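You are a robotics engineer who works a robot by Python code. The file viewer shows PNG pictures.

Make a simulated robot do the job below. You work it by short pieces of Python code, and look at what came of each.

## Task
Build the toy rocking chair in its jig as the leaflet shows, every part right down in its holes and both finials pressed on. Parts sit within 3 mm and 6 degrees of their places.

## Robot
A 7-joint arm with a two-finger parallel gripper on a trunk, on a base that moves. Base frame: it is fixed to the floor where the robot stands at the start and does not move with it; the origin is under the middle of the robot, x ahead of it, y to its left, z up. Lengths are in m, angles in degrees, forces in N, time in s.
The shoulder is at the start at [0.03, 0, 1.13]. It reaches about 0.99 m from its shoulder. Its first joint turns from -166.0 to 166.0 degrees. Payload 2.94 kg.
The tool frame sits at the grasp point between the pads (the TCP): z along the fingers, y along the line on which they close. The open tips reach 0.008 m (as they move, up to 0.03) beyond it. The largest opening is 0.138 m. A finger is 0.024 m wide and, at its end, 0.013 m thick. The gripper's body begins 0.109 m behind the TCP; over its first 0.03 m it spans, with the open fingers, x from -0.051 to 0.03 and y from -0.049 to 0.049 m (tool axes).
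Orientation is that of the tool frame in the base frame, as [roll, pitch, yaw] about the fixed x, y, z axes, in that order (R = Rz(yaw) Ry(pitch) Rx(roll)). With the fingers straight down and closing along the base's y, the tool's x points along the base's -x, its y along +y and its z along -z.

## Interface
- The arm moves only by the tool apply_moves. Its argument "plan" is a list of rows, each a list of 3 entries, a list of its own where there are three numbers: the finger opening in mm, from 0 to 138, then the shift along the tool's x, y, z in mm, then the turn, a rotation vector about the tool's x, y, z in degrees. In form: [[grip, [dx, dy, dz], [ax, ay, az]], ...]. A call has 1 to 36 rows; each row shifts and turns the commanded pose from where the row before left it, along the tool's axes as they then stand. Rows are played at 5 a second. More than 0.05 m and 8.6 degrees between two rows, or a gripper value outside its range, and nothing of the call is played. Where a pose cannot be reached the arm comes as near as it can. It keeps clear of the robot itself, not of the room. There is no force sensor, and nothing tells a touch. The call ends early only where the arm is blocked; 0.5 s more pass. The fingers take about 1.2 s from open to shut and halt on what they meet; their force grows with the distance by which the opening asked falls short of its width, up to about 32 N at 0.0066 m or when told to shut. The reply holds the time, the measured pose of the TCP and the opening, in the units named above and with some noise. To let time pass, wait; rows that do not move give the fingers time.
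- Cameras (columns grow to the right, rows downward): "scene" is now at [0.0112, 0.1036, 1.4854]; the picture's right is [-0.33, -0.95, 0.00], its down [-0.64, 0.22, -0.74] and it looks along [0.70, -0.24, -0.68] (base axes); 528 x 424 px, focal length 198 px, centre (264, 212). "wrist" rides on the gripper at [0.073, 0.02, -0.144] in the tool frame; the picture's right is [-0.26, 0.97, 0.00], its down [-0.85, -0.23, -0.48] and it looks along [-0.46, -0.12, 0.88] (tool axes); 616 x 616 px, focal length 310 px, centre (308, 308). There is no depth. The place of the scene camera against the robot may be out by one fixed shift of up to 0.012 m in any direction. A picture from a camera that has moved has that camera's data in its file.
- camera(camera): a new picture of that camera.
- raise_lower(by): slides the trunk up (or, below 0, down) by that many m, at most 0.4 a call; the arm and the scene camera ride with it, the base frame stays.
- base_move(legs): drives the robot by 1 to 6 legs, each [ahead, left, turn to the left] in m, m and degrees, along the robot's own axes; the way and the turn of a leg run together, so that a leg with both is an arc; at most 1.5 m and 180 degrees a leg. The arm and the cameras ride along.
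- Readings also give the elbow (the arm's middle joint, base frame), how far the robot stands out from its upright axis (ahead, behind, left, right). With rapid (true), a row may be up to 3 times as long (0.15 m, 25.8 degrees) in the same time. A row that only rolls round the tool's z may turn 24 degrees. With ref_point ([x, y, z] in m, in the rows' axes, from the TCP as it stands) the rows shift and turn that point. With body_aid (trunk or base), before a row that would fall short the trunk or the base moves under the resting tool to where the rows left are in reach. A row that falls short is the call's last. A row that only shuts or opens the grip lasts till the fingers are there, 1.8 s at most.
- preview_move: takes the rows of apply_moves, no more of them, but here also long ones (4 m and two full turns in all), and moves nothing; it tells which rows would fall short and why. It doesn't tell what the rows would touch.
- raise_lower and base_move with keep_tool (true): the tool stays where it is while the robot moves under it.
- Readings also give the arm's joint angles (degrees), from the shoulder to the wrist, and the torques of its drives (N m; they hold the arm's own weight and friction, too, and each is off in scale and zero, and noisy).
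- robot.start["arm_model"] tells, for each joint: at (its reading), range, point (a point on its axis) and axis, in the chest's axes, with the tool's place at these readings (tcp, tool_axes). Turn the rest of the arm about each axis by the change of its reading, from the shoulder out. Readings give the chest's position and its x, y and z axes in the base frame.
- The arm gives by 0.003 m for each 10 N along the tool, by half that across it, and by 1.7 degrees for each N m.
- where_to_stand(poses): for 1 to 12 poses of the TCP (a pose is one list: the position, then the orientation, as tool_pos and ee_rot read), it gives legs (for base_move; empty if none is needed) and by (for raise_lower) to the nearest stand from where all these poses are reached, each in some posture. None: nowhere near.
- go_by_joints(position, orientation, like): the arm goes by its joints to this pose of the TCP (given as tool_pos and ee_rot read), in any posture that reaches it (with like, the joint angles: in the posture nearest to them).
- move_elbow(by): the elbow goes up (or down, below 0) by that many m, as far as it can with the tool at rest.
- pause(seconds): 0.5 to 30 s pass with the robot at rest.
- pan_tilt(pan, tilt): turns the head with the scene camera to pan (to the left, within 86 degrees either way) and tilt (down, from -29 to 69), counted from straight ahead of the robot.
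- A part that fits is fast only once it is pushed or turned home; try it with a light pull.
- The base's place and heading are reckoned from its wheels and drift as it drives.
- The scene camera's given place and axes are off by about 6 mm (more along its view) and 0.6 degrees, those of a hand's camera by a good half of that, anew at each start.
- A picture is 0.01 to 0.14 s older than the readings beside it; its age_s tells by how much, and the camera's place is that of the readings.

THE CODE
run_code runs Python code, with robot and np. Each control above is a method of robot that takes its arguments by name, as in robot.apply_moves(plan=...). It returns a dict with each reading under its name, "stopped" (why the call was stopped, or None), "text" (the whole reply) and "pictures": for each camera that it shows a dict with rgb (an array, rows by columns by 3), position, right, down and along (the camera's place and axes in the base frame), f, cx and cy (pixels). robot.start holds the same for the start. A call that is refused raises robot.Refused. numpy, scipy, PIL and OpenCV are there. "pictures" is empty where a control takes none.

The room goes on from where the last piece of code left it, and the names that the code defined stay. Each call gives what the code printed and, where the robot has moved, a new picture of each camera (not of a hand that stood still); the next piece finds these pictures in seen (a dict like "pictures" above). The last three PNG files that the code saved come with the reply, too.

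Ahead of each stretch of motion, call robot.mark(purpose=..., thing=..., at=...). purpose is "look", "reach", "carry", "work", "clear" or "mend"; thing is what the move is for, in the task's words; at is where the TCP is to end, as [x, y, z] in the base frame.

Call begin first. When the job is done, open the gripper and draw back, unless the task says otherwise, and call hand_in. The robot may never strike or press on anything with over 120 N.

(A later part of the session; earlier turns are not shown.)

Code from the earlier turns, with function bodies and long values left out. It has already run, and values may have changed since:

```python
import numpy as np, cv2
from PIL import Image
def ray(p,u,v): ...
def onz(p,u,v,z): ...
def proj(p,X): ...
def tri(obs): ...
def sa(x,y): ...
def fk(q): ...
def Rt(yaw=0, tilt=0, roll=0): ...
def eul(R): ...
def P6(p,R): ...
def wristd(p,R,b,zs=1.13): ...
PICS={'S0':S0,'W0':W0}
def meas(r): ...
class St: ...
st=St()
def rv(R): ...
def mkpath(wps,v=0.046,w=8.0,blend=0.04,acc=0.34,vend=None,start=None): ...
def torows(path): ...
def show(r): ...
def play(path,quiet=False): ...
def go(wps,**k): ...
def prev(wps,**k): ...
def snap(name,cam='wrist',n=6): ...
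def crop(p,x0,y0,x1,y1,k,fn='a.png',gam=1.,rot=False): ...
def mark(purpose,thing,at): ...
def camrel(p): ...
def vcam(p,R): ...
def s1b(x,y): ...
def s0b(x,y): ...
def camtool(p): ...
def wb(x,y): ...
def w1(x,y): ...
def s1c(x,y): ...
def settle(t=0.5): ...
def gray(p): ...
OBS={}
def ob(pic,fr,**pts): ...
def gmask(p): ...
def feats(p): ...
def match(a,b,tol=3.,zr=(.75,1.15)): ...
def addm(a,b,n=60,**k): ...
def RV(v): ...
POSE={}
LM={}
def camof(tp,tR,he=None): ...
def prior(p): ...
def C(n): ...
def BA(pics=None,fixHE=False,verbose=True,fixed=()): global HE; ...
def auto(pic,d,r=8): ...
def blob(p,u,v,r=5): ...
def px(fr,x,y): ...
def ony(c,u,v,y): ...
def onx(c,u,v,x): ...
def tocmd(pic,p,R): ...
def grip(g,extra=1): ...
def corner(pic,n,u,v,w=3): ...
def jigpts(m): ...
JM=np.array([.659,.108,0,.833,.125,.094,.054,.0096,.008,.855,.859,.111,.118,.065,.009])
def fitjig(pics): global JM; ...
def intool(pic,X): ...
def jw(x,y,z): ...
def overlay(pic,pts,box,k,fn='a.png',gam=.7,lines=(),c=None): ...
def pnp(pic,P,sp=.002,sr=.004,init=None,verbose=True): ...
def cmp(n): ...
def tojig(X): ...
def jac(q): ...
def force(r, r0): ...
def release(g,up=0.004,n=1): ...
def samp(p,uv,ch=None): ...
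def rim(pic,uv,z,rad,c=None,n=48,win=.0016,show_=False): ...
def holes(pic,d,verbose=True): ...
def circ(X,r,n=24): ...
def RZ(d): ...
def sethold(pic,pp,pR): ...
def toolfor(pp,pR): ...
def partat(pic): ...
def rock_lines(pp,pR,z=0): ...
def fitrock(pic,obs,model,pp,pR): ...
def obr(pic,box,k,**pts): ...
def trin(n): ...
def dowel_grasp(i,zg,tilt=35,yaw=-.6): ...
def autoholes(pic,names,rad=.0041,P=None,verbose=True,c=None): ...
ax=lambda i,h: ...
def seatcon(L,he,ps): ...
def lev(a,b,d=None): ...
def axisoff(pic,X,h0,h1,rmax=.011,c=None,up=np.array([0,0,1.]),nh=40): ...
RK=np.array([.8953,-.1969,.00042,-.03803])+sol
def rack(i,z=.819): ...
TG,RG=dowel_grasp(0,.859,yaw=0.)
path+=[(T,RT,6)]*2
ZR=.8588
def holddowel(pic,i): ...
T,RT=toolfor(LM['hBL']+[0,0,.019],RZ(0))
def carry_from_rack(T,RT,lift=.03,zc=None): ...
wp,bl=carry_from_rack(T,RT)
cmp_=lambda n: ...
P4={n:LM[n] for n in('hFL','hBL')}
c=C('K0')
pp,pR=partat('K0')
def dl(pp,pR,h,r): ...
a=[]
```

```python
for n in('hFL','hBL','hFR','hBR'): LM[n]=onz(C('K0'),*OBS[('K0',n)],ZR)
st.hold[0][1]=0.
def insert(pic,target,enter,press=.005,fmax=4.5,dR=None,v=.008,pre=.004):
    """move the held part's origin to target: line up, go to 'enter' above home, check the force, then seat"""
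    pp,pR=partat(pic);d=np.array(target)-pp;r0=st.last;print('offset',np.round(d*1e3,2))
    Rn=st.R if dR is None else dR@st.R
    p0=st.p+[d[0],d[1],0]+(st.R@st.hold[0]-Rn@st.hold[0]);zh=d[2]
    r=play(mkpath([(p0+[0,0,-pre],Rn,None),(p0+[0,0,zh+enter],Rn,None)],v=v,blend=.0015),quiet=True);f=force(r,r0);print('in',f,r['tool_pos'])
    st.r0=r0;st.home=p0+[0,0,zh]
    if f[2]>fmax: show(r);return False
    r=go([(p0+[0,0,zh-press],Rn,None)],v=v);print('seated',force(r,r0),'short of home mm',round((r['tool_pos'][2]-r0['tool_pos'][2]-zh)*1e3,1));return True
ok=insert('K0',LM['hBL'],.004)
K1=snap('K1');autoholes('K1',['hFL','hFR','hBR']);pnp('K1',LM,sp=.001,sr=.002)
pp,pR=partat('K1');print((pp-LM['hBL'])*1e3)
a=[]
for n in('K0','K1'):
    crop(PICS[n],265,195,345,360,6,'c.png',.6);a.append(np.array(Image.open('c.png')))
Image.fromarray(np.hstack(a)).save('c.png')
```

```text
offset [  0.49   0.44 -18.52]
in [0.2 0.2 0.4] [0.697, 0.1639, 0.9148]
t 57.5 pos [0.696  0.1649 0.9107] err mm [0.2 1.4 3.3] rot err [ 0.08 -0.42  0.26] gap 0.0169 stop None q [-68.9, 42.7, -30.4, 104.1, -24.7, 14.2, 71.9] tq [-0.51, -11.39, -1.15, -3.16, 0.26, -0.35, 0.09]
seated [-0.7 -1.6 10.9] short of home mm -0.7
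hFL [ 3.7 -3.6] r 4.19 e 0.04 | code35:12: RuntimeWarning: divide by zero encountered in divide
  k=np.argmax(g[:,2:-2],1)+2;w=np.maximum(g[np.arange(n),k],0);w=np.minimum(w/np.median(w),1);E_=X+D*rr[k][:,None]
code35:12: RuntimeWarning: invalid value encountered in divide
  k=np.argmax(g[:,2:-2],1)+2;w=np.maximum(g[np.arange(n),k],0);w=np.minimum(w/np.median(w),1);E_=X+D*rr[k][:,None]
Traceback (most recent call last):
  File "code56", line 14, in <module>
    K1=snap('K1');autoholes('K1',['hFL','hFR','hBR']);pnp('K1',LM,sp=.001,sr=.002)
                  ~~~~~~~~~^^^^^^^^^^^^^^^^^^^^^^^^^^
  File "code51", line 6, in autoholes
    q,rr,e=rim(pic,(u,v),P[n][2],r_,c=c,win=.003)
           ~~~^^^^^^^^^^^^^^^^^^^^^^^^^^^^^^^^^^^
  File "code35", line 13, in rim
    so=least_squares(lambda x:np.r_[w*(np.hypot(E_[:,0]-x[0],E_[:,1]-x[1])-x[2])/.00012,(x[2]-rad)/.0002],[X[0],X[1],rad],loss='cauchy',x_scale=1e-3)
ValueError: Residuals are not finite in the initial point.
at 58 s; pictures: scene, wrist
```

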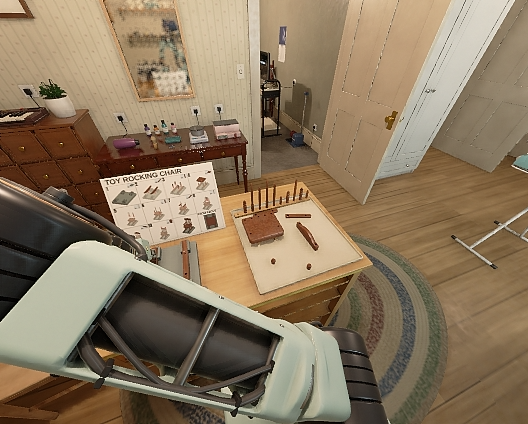

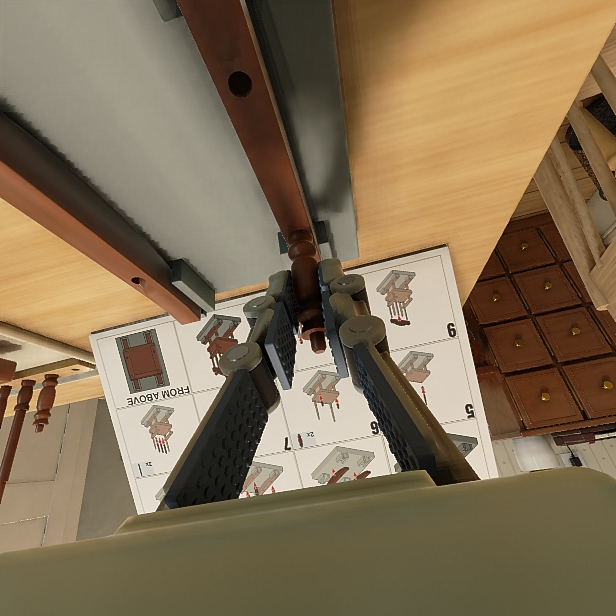

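```python
def autoholes(pic,names,rad=.0041,P=None,verbose=False,c=None):
    P=P or LM;c=c or C(pic);got=[]
    for n in names:
        u,v=proj(c,P[n]);r_={'arm1big':.0057,'arm2big':.0057,'crestA':.0045,'crestB':.0045}.get(n,rad)
        if not(7<u<609 and 7<v<609) or (P[n]-c['position'])@c['along']<.03: continue
        try:
            q,rr,e=rim(pic,(u,v),P[n][2],r_,c=c,win=.003);q,rr,e=rim(pic,q,P[n][2],r_,c=c)
        except Exception: continue
        if e<.14 and abs(rr-r_)<.0004: OBS[(pic,n)]=tuple(q);got.append(n)
        else: OBS.pop((pic,n),None);got.append('-'+n)
        if verbose: print(n,np.round(q-(u,v),1),'r',round(rr*1e3,2),'e',round(e,2),end=' | ')
    print(pic,got)
def pair(n1,n2,box,k,fn='c.png',gam=.6):
    a=[]
    for n in(n1,n2):
        crop(PICS[n],*box,k,fn,gam);a.append(np.array(Image.open(fn)))
    Image.fromarray(np.hstack(a)).save(fn)
autoholes('K1',['hFL','hFR','hBR']);pnp('K1',LM,sp=.001,sr=.002)
pp,pR=partat('K1');print((pp-LM['hBL'])*1e3)
pair('K0','K1',(265,195,345,360),5)
def let_go(g,up=.003,thing='part'):
    mark('clear',thing,st.p+[0,0,up]-st.R[:,2]*.05);play(release(g,up,2),quiet=True)
def to_rack(i,zg,g,tilt=35,back=.055,zc=None,bias=(-.0008,-.0004,.0004),stop=0.,via=None):
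    TG,RG=dowel_grasp(i,zg,tilt,0.);TG=TG+bias
    p1=st.p-st.R[:,2]*back+[0,0,.012];pre=TG-RG[:,2]*.075
    zc=zc or max(p1[2],pre[2])+.01
    mid=np.array([min(.74,(p1[0]+pre[0])/2),p1[1]+(pre[1]-p1[1])*.6,zc]) if via is None else np.array(via)
    return [(p1,None,None,.03),(mid,RG,g),(pre,RG,g),(TG-RG[:,2]*stop,RG,g,.02)],[.02,.08,.025],TG,RG
if abs(pp[2]-ZR)<.0015:
    let_go(25,thing='leg')
    wp,bl,TG,RG=to_rack(1,.859,24)
    mark('reach','leg',TG)
    path=mkpath(wp,blend=bl);print(len(path))
    r=play(path+[(TG,RG,6)]*2)
    G4=snap('G4')
    autoholes('G4',['seatB1','seatB2','seatB3','seatB4','arm2sm','arm2big']);pnp('G4',LM,sp=.001,sr=.002)
    holddowel('G4',1)
    overlay('G4',[rack(i) for i in range(7)],(220,170,400,400),4,'a.png',.7,lines=[ax(1,.075),ax(2,.16)])
```

```text
K1 ['hFL', 'hBR']
K1 pose [0.6957 0.1634 0.9116] -cmd [-0.1  -0.02  4.23] [ 0.08 -0.4   0.27] sd [0.2 0.2 0.4 2.  2.  1.2] rms 0.03 []
[ 0.8363  0.7635 -0.2213]
16
t 62.6 pos [ 0.8864 -0.2338  0.8726] err mm [ 1.9  1.7 -0.7] rot err [-0.  -0.   0.2] gap 0.0169 stop None q [12.2, 48.6, 10.3, 92.6, -33.3, 5.3, 23.9] tq [-0.02, -19.27, 1.36, -6.16, -0.06, -1.04, 0.09]
G4 ['seatB1', 'seatB2', 'seatB3', 'seatB4', 'arm2sm', 'arm2big']
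G4 pose [ 0.8863 -0.2342  0.8736] -cmd [1.77 1.27 0.27] [0.1  0.06 0.1 ] sd [0.1 0.1 0.2 1.3 1.9 1. ] rms 0.14 []
raw [24.0781 -0.9851 49.7788] [-0.5728  0.0018 -0.8197]
at 63 s; pictures: scene, wrist, c.png, a.png
```

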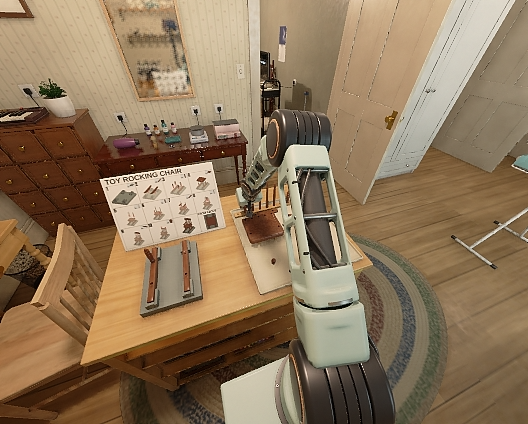

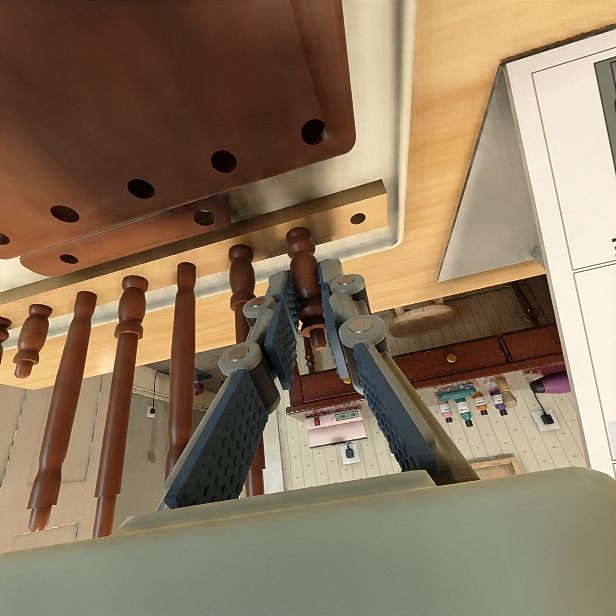

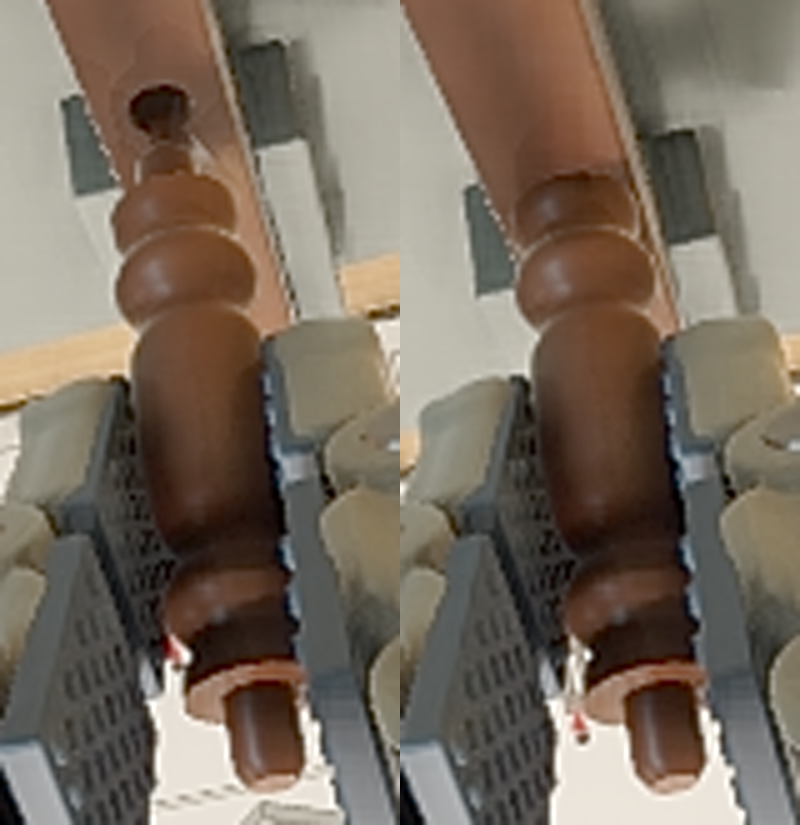

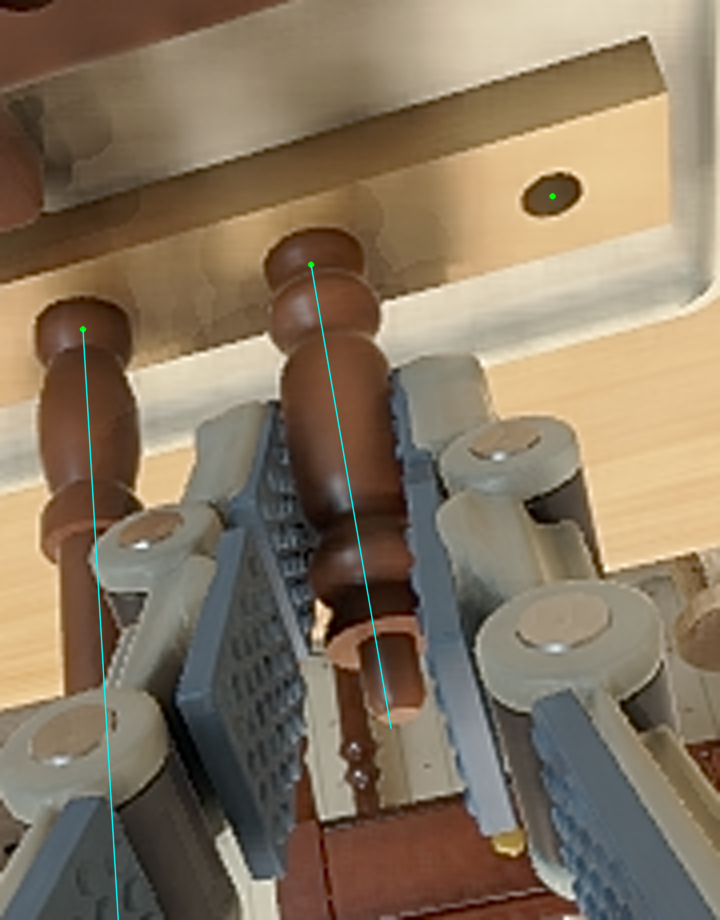

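```python
def holddowel(pic,i):
    a,A=POSE[pic];b=A.T@(rack(i)-a);u=A.T@np.array([0,0,1.]);print('raw',b*1e3,u)
    b[1]=0;u[1]=0;u/=np.linalg.norm(u);y=np.array([0,1.,0]);st.hold=(b,np.c_[np.cross(y,u),y,u])
holddowel('G4',1)
def hover_dowel(name,gpic,target,names,thing,h=.017,zc=None,rs=.0078,yaw=0,bias=(.0004,.0005,.0004),wp=None,box=(270,195,335,270)):
    T,RT=toolfor(target+[0,0,h],RZ(yaw));T=T+bias
    wp_,bl=wp(T,RT) if wp else carry_from_rack(T,RT,zc=zc)
    mark('carry',thing,T-[0,0,h])
    go(wp_,blend=bl);settle();snap(name)
    autoholes(name,names);pnp(name,LM,sp=.0008,sr=.002)
    pp,pR=partat(name);print('part - target',np.round((pp-target)*1e3,2),rv(pR))
    overlay(name,[],box,10,'b.png',.6,lines=[dl(pp,pR,0,rs),dl(pp,pR,-.0085,.0035),circ(target,.0042)])
    pair(gpic,name,(265,195,345,360),4)
RH=['hFL','hBL','hFR','hBR']
hover_dowel('K2','G4',LM['hBR'],['hFL','hFR','hBR'],'leg')
```

```text
raw [24.0781 -0.9851 49.7788] [-0.5728  0.0018 -0.8197]
t 65.6 pos [0.6951 0.0538 0.9289] err mm [-1.   0.5 -1.9] rot err [-0.08 -0.06  0.14] gap 0.0169 stop None q [-64.8, 33.7, -35.6, 118.7, -25.2, 4.6, 62.8] tq [0.26, -14.04, -3.49, -5.0, -0.07, -0.63, 0.06]
K2 ['hFR', 'hBR']
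K2 pose [0.6961 0.0537 0.9305] -cmd [ 0.07  0.35 -0.29] [ 0.12 -0.03  0.15] sd [0.2 0.2 0.4 2.  2.  1.6] rms 0.03 []
part - target [ 0.51  0.98 17.12] [ 0.1172 -0.0326  0.1493]
at 66 s; pictures: scene, wrist, b.png, c.png
```

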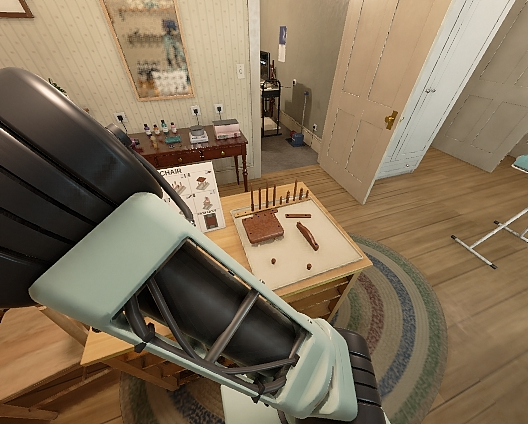

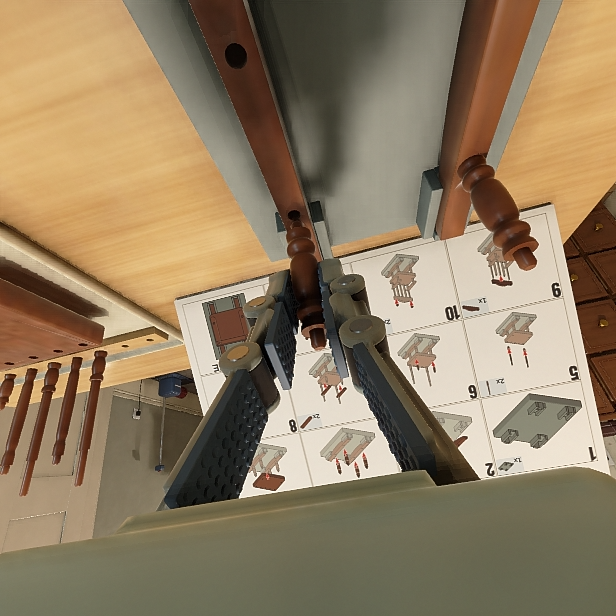

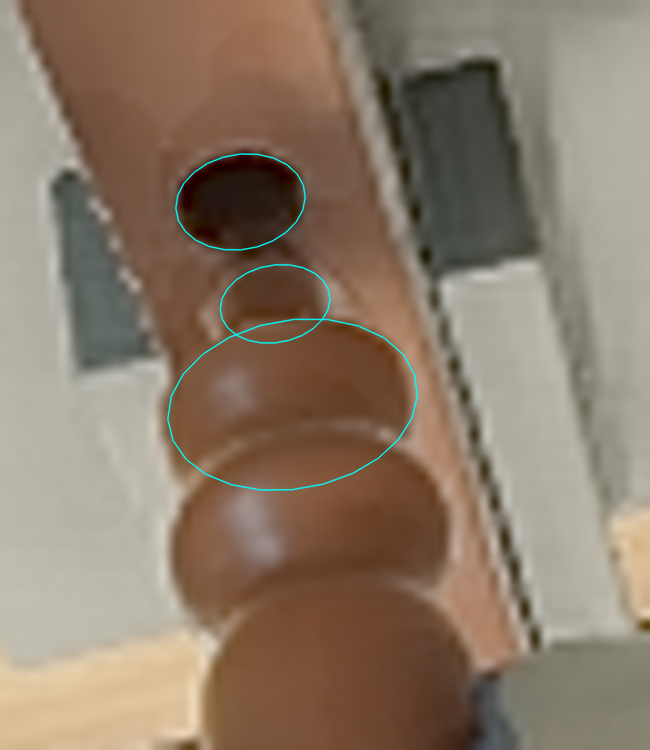

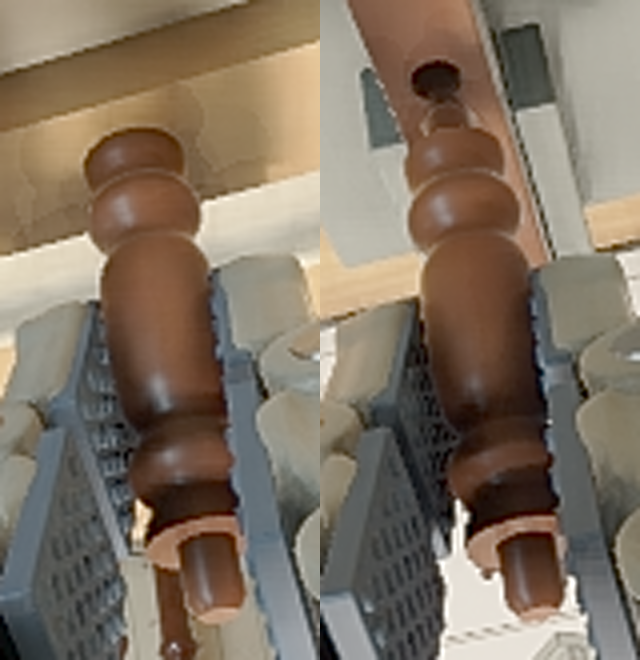

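```python
st.hold[0][1]=-.0002
def seated(name,target,names,tol=.0015):
    snap(name);autoholes(name,names);pnp(name,LM,sp=.001,sr=.002,verbose=False)
    pp,pR=partat(name);print('after seating, part - target',np.round((pp-target)*1e3,2));return abs(pp[2]-target[2])<tol
for i in range(11): LM['rk%d'%i]=rack(i)
TRAY=['arm1sm','arm1big','arm2sm','arm2big','crestB']
def fetch(name,i,zg,g,gc,names,thing,h=.075,**k):
    wp,bl,TG,RG=to_rack(i,zg,g,bias=(-.0014,-.0008,0),**k)
    mark('reach',thing,TG)
    r=play(mkpath(wp,blend=bl)+[(TG,RG,gc)]*2)
    snap(name);autoholes(name,names);pnp(name,LM,sp=.001,sr=.002)
    holddowel(name,i);st.hold[0][1]=-.0002
    overlay(name,[rack(j) for j in range(11)],(220,170,400,400),3,'a.png',.7,lines=[[rack(i),rack(i,.819+h)]])
if insert('K2',LM['hBR'],.004) and seated('K3',LM['hBR'],['hFR']):
    pair('K2','K3',(265,195,345,360),4)
    let_go(25,thing='leg')
    fetch('G5',7,.859,24,6,TRAY+['seatB5'],'leg')
```

```text
offset [ -0.51  -0.78 -17.12]
in [ 0.3  0.7 -0.3] [0.695, 0.0522, 0.9175]
t 68.0 pos [0.6936 0.0529 0.9126] err mm [-1.9  0.4  3.9] rot err [ 0.16 -0.26  0.11] gap 0.0169 stop None q [-65.2, 36.8, -36.3, 119.0, -24.2, 1.6, 63.6] tq [-0.27, -10.38, -1.68, -3.33, 0.11, -0.22, 0.11]
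seated [-1.3 -1.   8.7] short of home mm 0.4
K3 ['hFR']
after seating, part - target [ 0.3   0.53 -0.2 ]
t 73.9 pos [ 0.8878 -0.4629  0.8719] err mm [ 0.8  1.2 -1. ] rot err [-0.16 -0.2   0.28] gap 0.0171 stop None q [50.4, 64.7, 42.0, 74.2, -43.5, 22.9, -3.3] tq [0.0, -20.62, 6.79, -5.42, 0.04, -1.19, 0.09]
G5 ['arm1sm', 'arm1big', 'arm2sm']
G5 pose [ 0.8887 -0.4631  0.8735] -cmd [1.63 1.02 0.56] [-0.11 -0.09  0.11] sd [0.1 0.1 0.2 1.7 1.9 1. ] rms 0.1 []
raw [23.5302 -0.1352 50.0621] [-0.5748 -0.002  -0.8183]
at 74 s; pictures: scene, wrist, c.png, a.png
```

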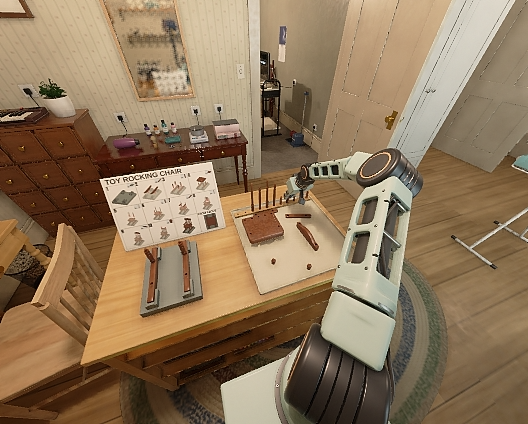

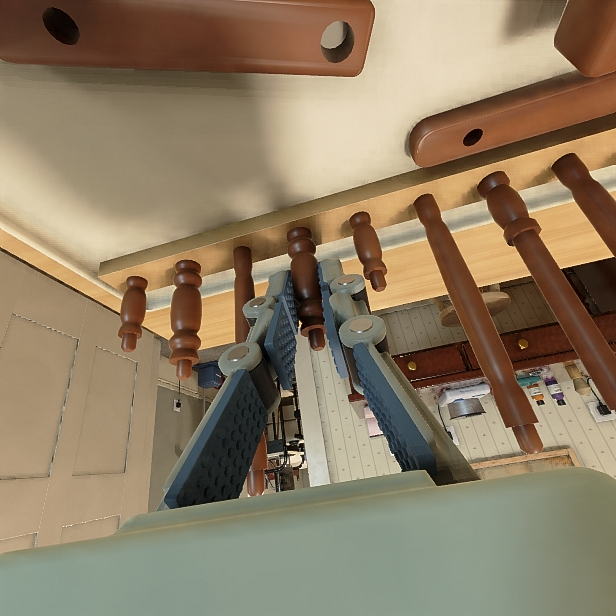

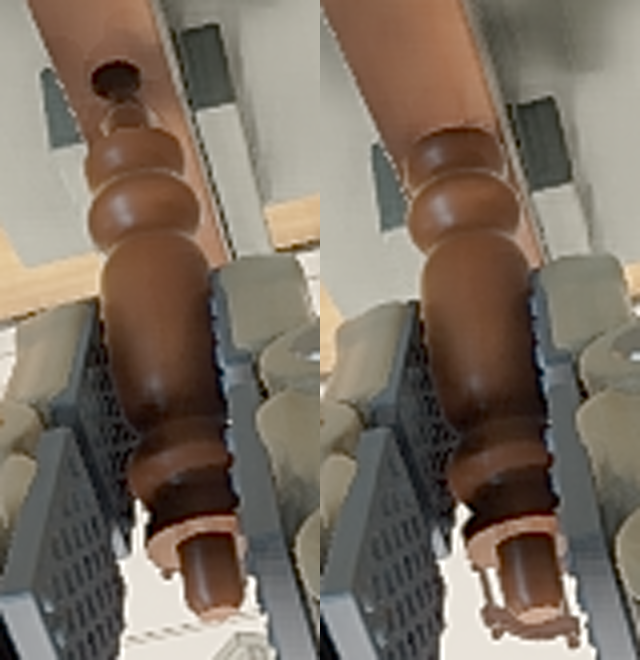

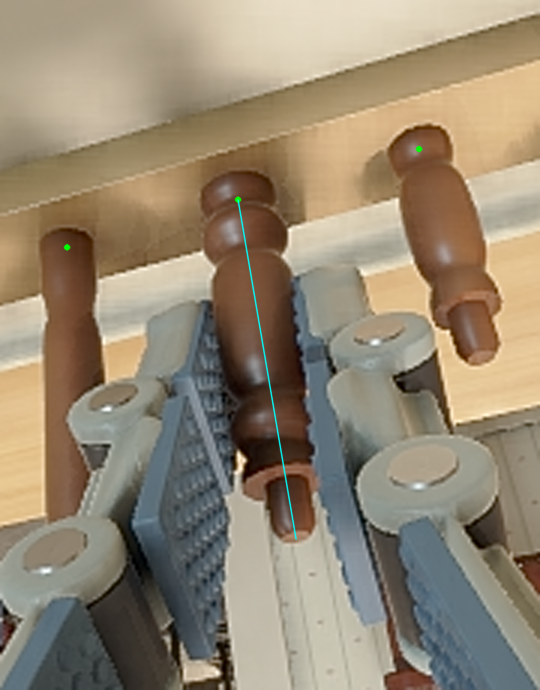

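```python
def wp_front(T,RT):
    p=st.p;zc=p[2]+.085
    return [(p+[0,0,.042],None,None,.018),((.79,p[1]+.04,zc),RT,None),((T[0]+.015,min(T[1]-.09,-.04),zc+.005),RT,None),((T[0],T[1]-.015,zc),RT,None),(T,RT,None,.02)],[.012,.07,.06,.025]
hover_dowel('K4','G5',LM['hFL'],['hFL','hFR'],'leg',wp=wp_front,bias=(.0002,.0002,.0003))
```

```text
t 78.6 pos [0.6062 0.1653 0.9297] err mm [ 0.2  1.3 -0.9] rot err [-0.16 -0.11  0.28] gap 0.0171 stop None q [-98.0, 45.2, -55.7, 116.0, 26.8, 14.9, 33.3] tq [0.47, -13.34, -6.44, -3.96, -0.07, -1.03, 0.05]
K4 ['-hFL', 'hFR']
K4 pose [0.6065 0.1648 0.9306] -cmd [0.51 0.77 0.05] [-0.07  0.07  0.13] sd [0.7 0.6 0.7 2.1 2.  2. ] rms 0.05 []
part - target [ 0.64  0.92 17.34] [-0.0734  0.0664  0.125 ]
at 79 s; pictures: scene, wrist, b.png, c.png
```

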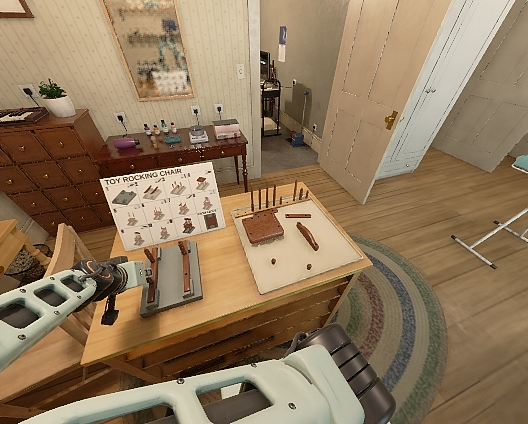

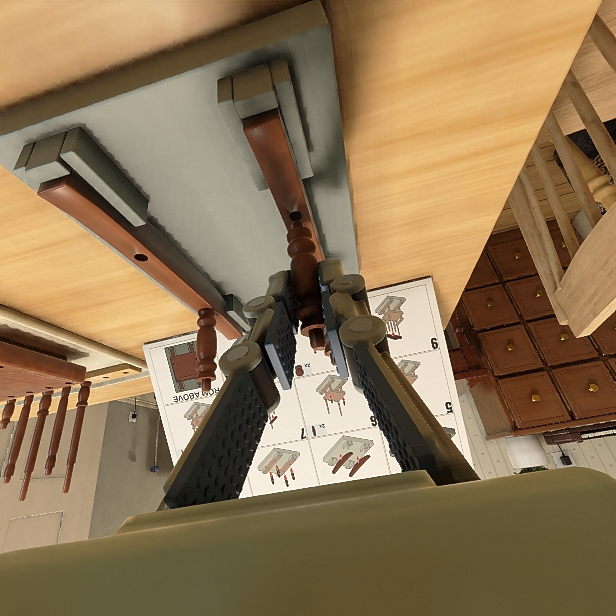

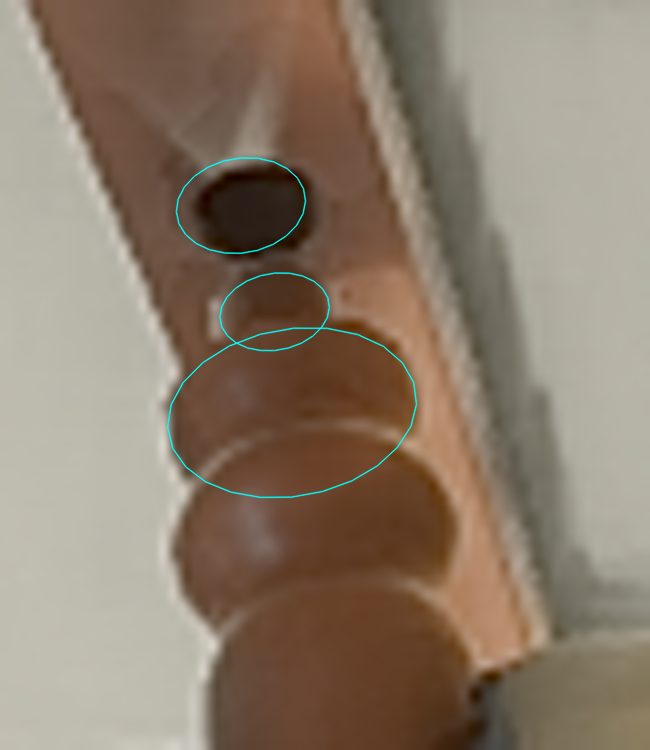

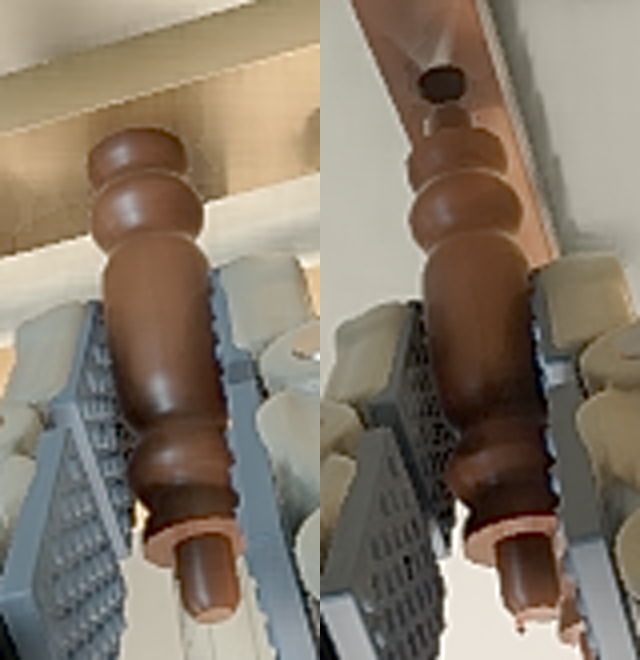

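```python
print(rim('K4',(295.2,216.1),ZR,.0039))
OBS[('K4','hFL')]=(295.3,216.1);pnp('K4',LM,sp=.0008,sr=.002)
if insert('K4',LM['hFL'],.004) and seated('K5',LM['hFL'],['hFR']):
    pair('K4','K5',(265,195,345,360),4)
    let_go(25,thing='leg')
    fetch('G6',9,.859,24,6,TRAY+['rk7'],'leg',via=(.66,-.2,.985))
```

```text
(array([295.6222, 216.3055]), np.float64(0.00404390169600492), 0.14010780764176461)
K4 pose [0.6069 0.1642 0.9298] -cmd [ 0.89  0.17 -0.81] [-0.13  0.06  0.22] sd [0.5 0.3 0.5 2.4 2.  2.7] rms 0.19 []
offset [ -1.03  -0.28 -16.48]
in [2.3 0.2 1. ] [0.6049, 0.1658, 0.9177]
t 81.1 pos [0.6037 0.1645 0.9146] err mm [-1.3  0.8  5.5] rot err [-0.16 -0.31  0.08] gap 0.0171 stop None q [-96.8, 46.7, -53.5, 116.4, 27.8, 12.4, 33.6] tq [-0.66, -10.53, -2.69, -2.51, 0.18, 0.27, 0.11]
seated [ 0.8 -1.2  9.7] short of home mm 1.5
K5 ['hFR']
after seating, part - target [-0.89  1.49  1.2 ]
t 88.3 pos [ 0.8879 -0.5387  0.8722] err mm [-0.2  1.5 -0.7] rot err [0.25 0.   0.37] gap 0.0166 stop None q [54.0, 71.5, 46.1, 60.8, -36.5, 31.5, -19.4] tq [0.05, -21.83, 6.9, -5.23, 0.17, -1.09, 0.04]
G6 ['rk7']
G6 pose [ 0.8888 -0.5395  0.8729] -cmd [ 0.74  0.68 -0.04] [0.32 0.08 0.25] sd [0.8 0.4 0.7 2.  2.  2. ] rms 0.02 []
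raw [22.3143 -0.2189 50.1431] [-0.5724  0.0055 -0.8199]
at 88 s; pictures: scene, wrist, c.png, a.png
```

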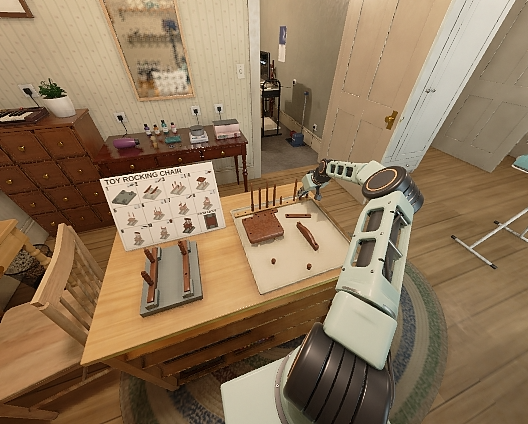

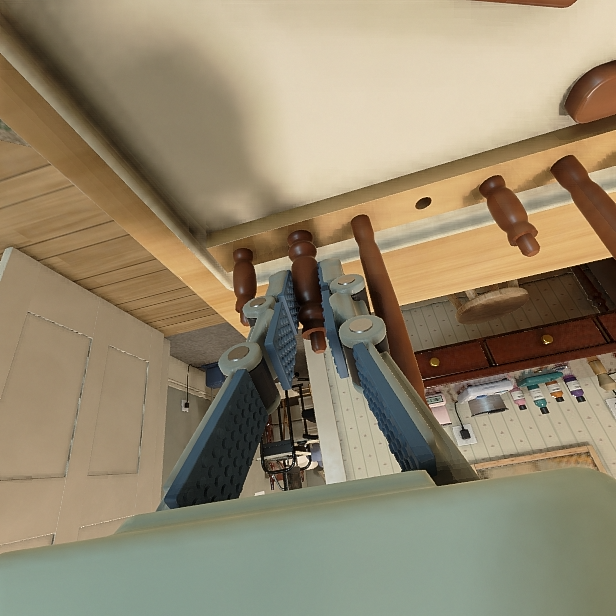

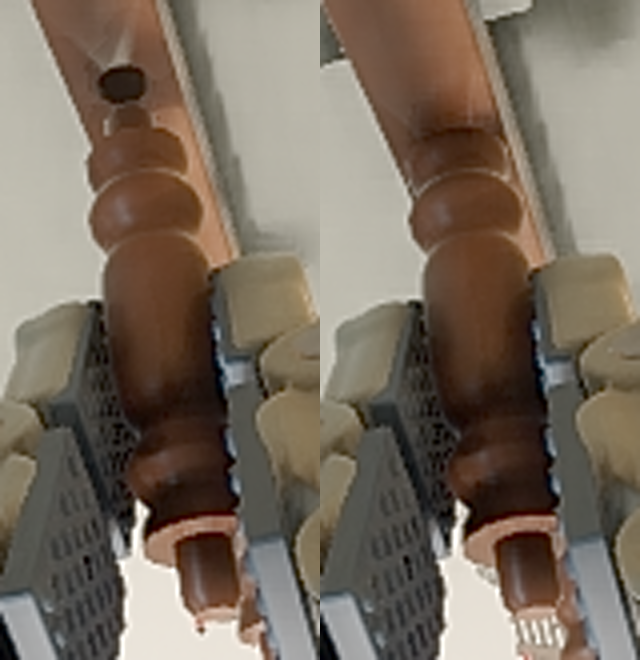

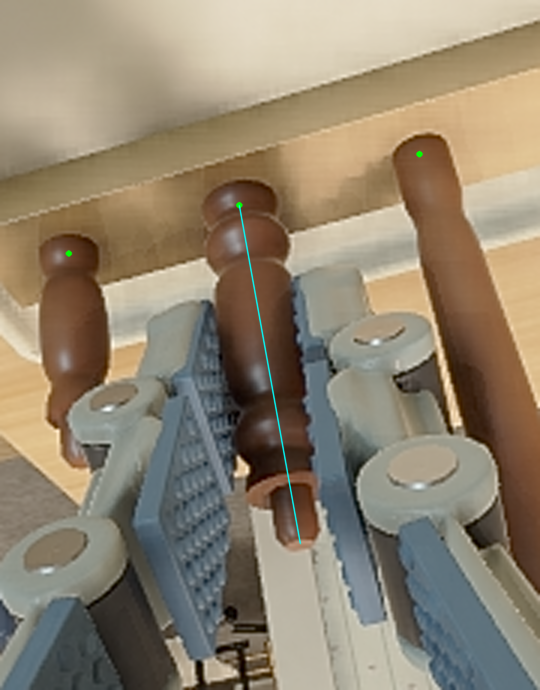

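```python
hover_dowel('K6','G6',LM['hFR'],['hFR'],'leg',wp=wp_front,bias=(.0,.0,.0003))
```

```text
t 93.0 pos [0.6028 0.0544 0.9301] err mm [-1.5  0.6  0.1] rot err [ 0.25 -0.08  0.27] gap 0.0166 stop None q [-89.6, 32.2, -52.7, 132.4, 33.4, 1.1, 13.6] tq [0.15, -10.36, -4.04, -3.78, -0.1, -1.12, 0.0]
K6 ['hFR']
K6 pose [0.6035 0.0536 0.9317] -cmd [-0.86 -0.16  1.75] [0.27 0.05 0.22] sd [0.8 0.3 0.8 2.  2.  2. ] rms 0.06 []
part - target [-0.91  0.14 19.04] [0.2734 0.0521 0.2191]
at 94 s; pictures: scene, wrist, b.png, c.png
```

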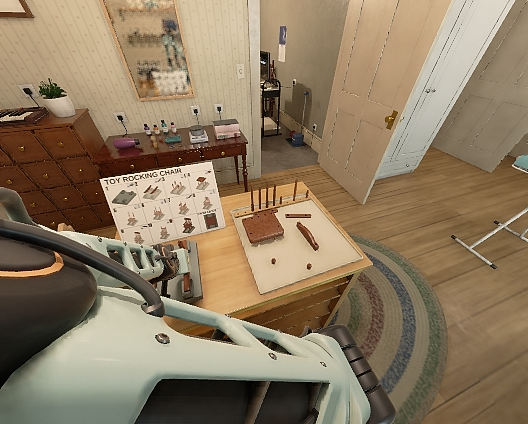

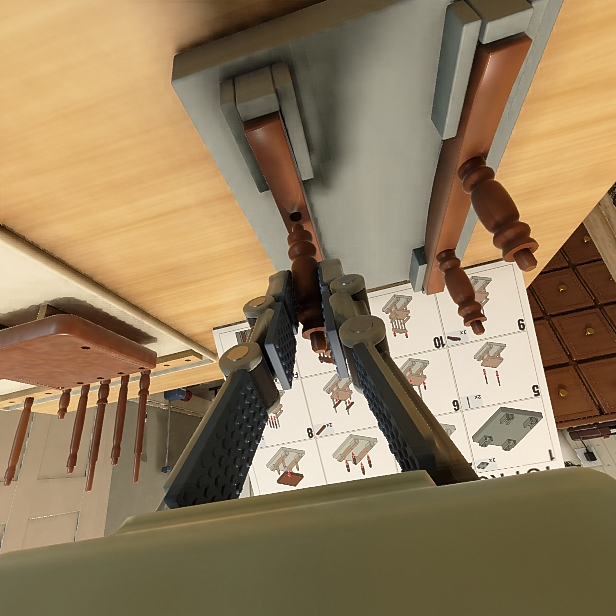

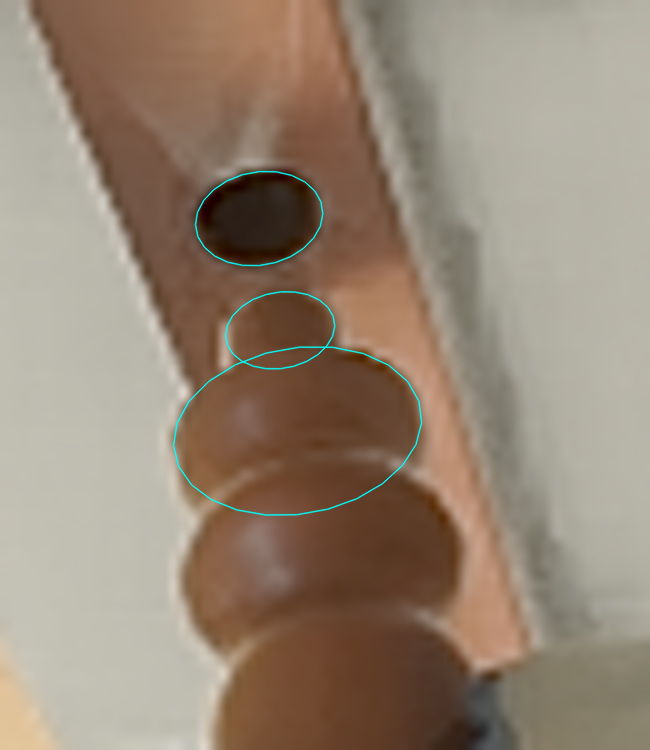

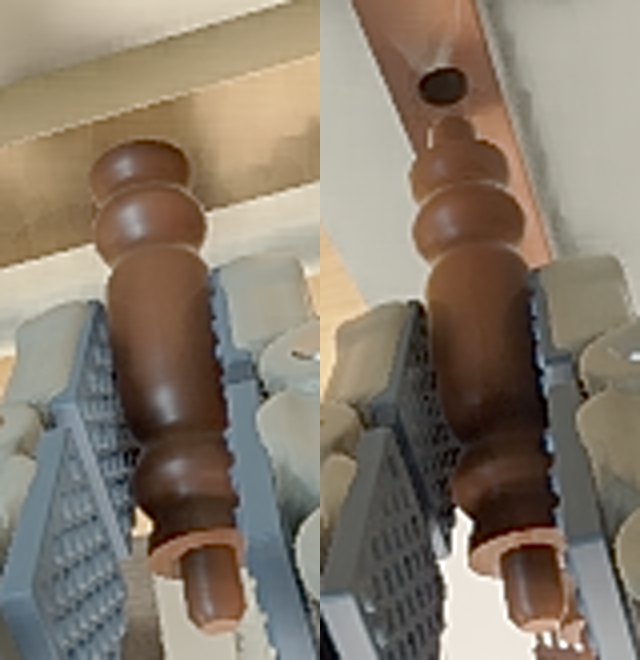

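```python
P=jigpts(JM)
lt=lambda n:[LM[n],LM[n]+[0,0,.073]]
overlay('K6',list(P.values()),(400,90,560,345),5,'a.png',.7,lines=[lt('hFL'),lt('hBL')])
overlay('K6',list(P.values()),(160,40,330,200),5,'b.png',.7)
crop(PICS['K6'],0,280,220,420,6,'c.png',.7,rot=True)
```

```text
at 94 s; pictures: a.png, b.png, c.png
```

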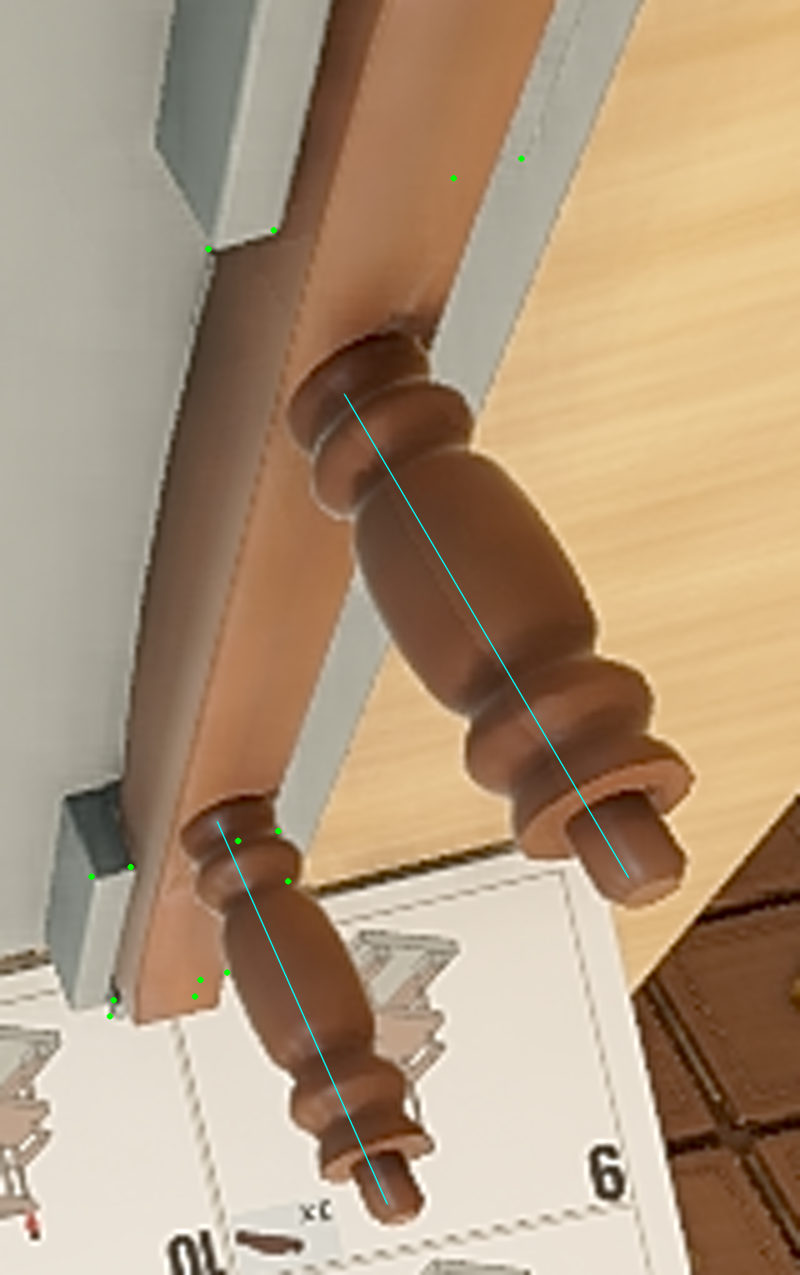

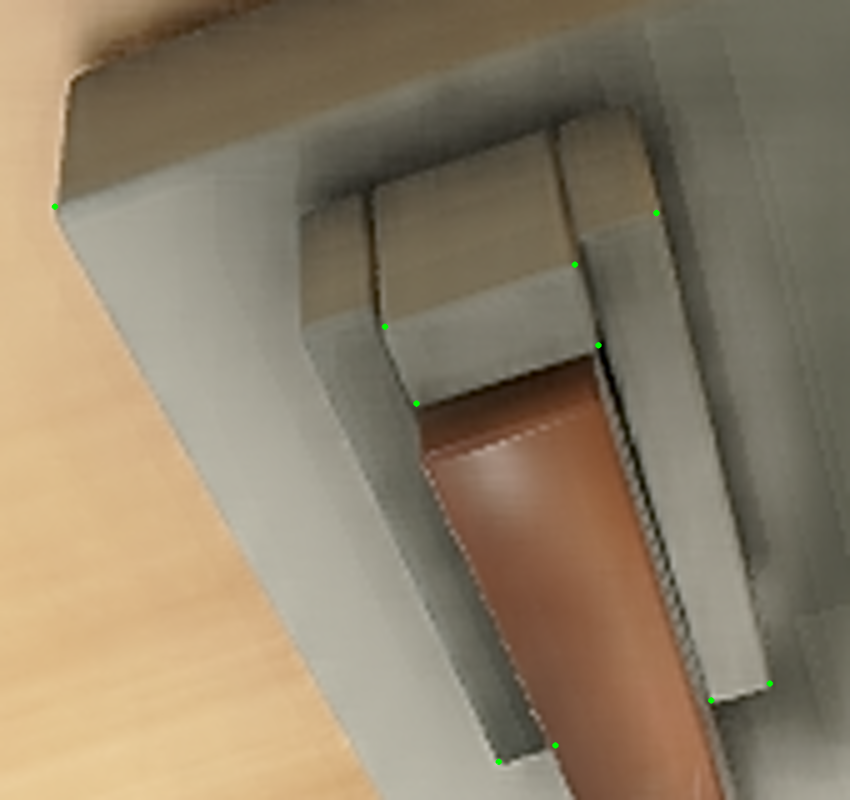

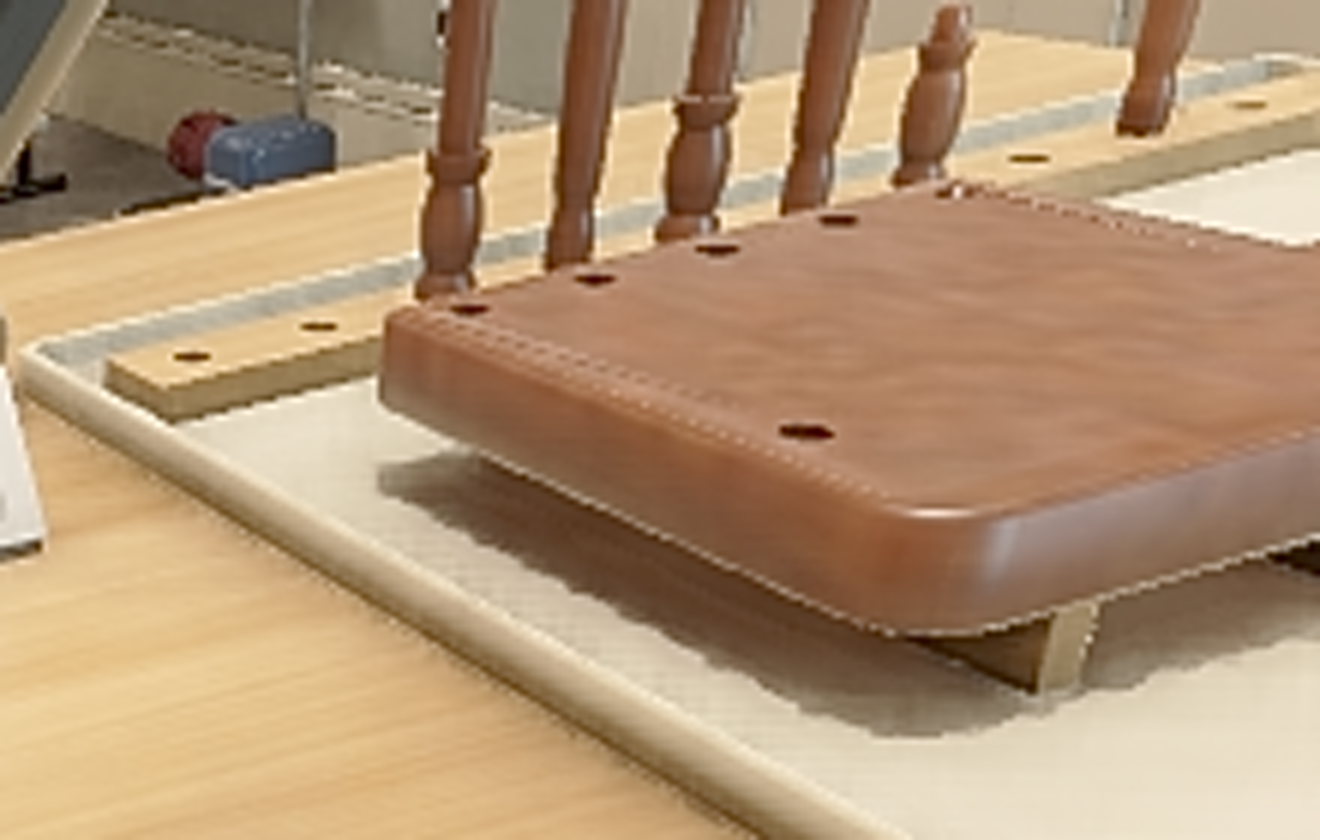

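```python
ob('K6',(400,90,5),wFL0=(214,252),wFL1=(281,233),wBL0=(94,877))
ob('K6',(160,40,5),wFR3=(768,685),bFR1=(573,266),bFR0=(384,328),jFR=(55,210))
PJ=dict(LM);PJ.update(jigpts(JM));pnp('K6',PJ,sp=.0008,sr=.002)
ok=insert('K6',LM['hFR'],.004)
K7=snap('K7');pair('K6','K7',(265,195,345,360),4)
def ortho(pic,z,x0,x1,y0,y1,res=.0002,fn='a.png',gam=.7,grid=.01):
    xs=np.arange(x1,x0,-res);ys=np.arange(y1,y0,-res);X=np.stack(np.broadcast_arrays(xs[:,None],ys[None,:],z),-1)
    im=(np.clip(samp(PICS[pic],proj(C(pic),X))/255,0,1)**gam*255).astype(np.uint8).copy()
    for x in np.arange(np.ceil(x0/grid)*grid,x1,grid): k=int(round((x1-x)/res));im[k:k+1,::6]=(0,255,255);cv2.putText(im,'%d'%round(x*1e3),(0,k-2),0,.4,(0,0,255))
    for y in np.arange(np.ceil(y0/grid)*grid,y1,grid): k=int(round((y1-y)/res));im[::6,k:k+1]=(0,255,255);cv2.putText(im,'%d'%round(y*1e3),(k+1,12),0,.35,(0,0,255))
    Image.fromarray(im).save(fn)
ortho('R1',.8507,.67,.84,-.37,-.18,fn='a.png');ortho('J1',.8507,.67,.84,-.33,-.17,fn='b.png')
```

```text
K6 pose [0.6036 0.0538 0.9312] -cmd [-0.72  0.04  1.18] [0.08 0.01 0.14] sd [0.2 0.2 0.3 2.8 2.  1.2] rms 0.32 []
offset [  0.73  -0.14 -18.48]
in [ 2.9  0.8 -3.8] [0.605, 0.0539, 0.9148]
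t 95.4 pos [0.6048 0.0526 0.9128] err mm [-0.3 -1.   6.3] rot err [ 0.41 -0.48  0.29] gap 0.0166 stop None q [-84.0, 33.4, -46.0, 132.6, 33.5, -3.2, 14.0] tq [0.6, -6.53, -1.02, -1.06, 0.09, 0.66, 0.17]
seated [-1.  -0.7 14. ] short of home mm 1.0
at 95 s; pictures: scene, wrist, c.png, a.png, b.png
```

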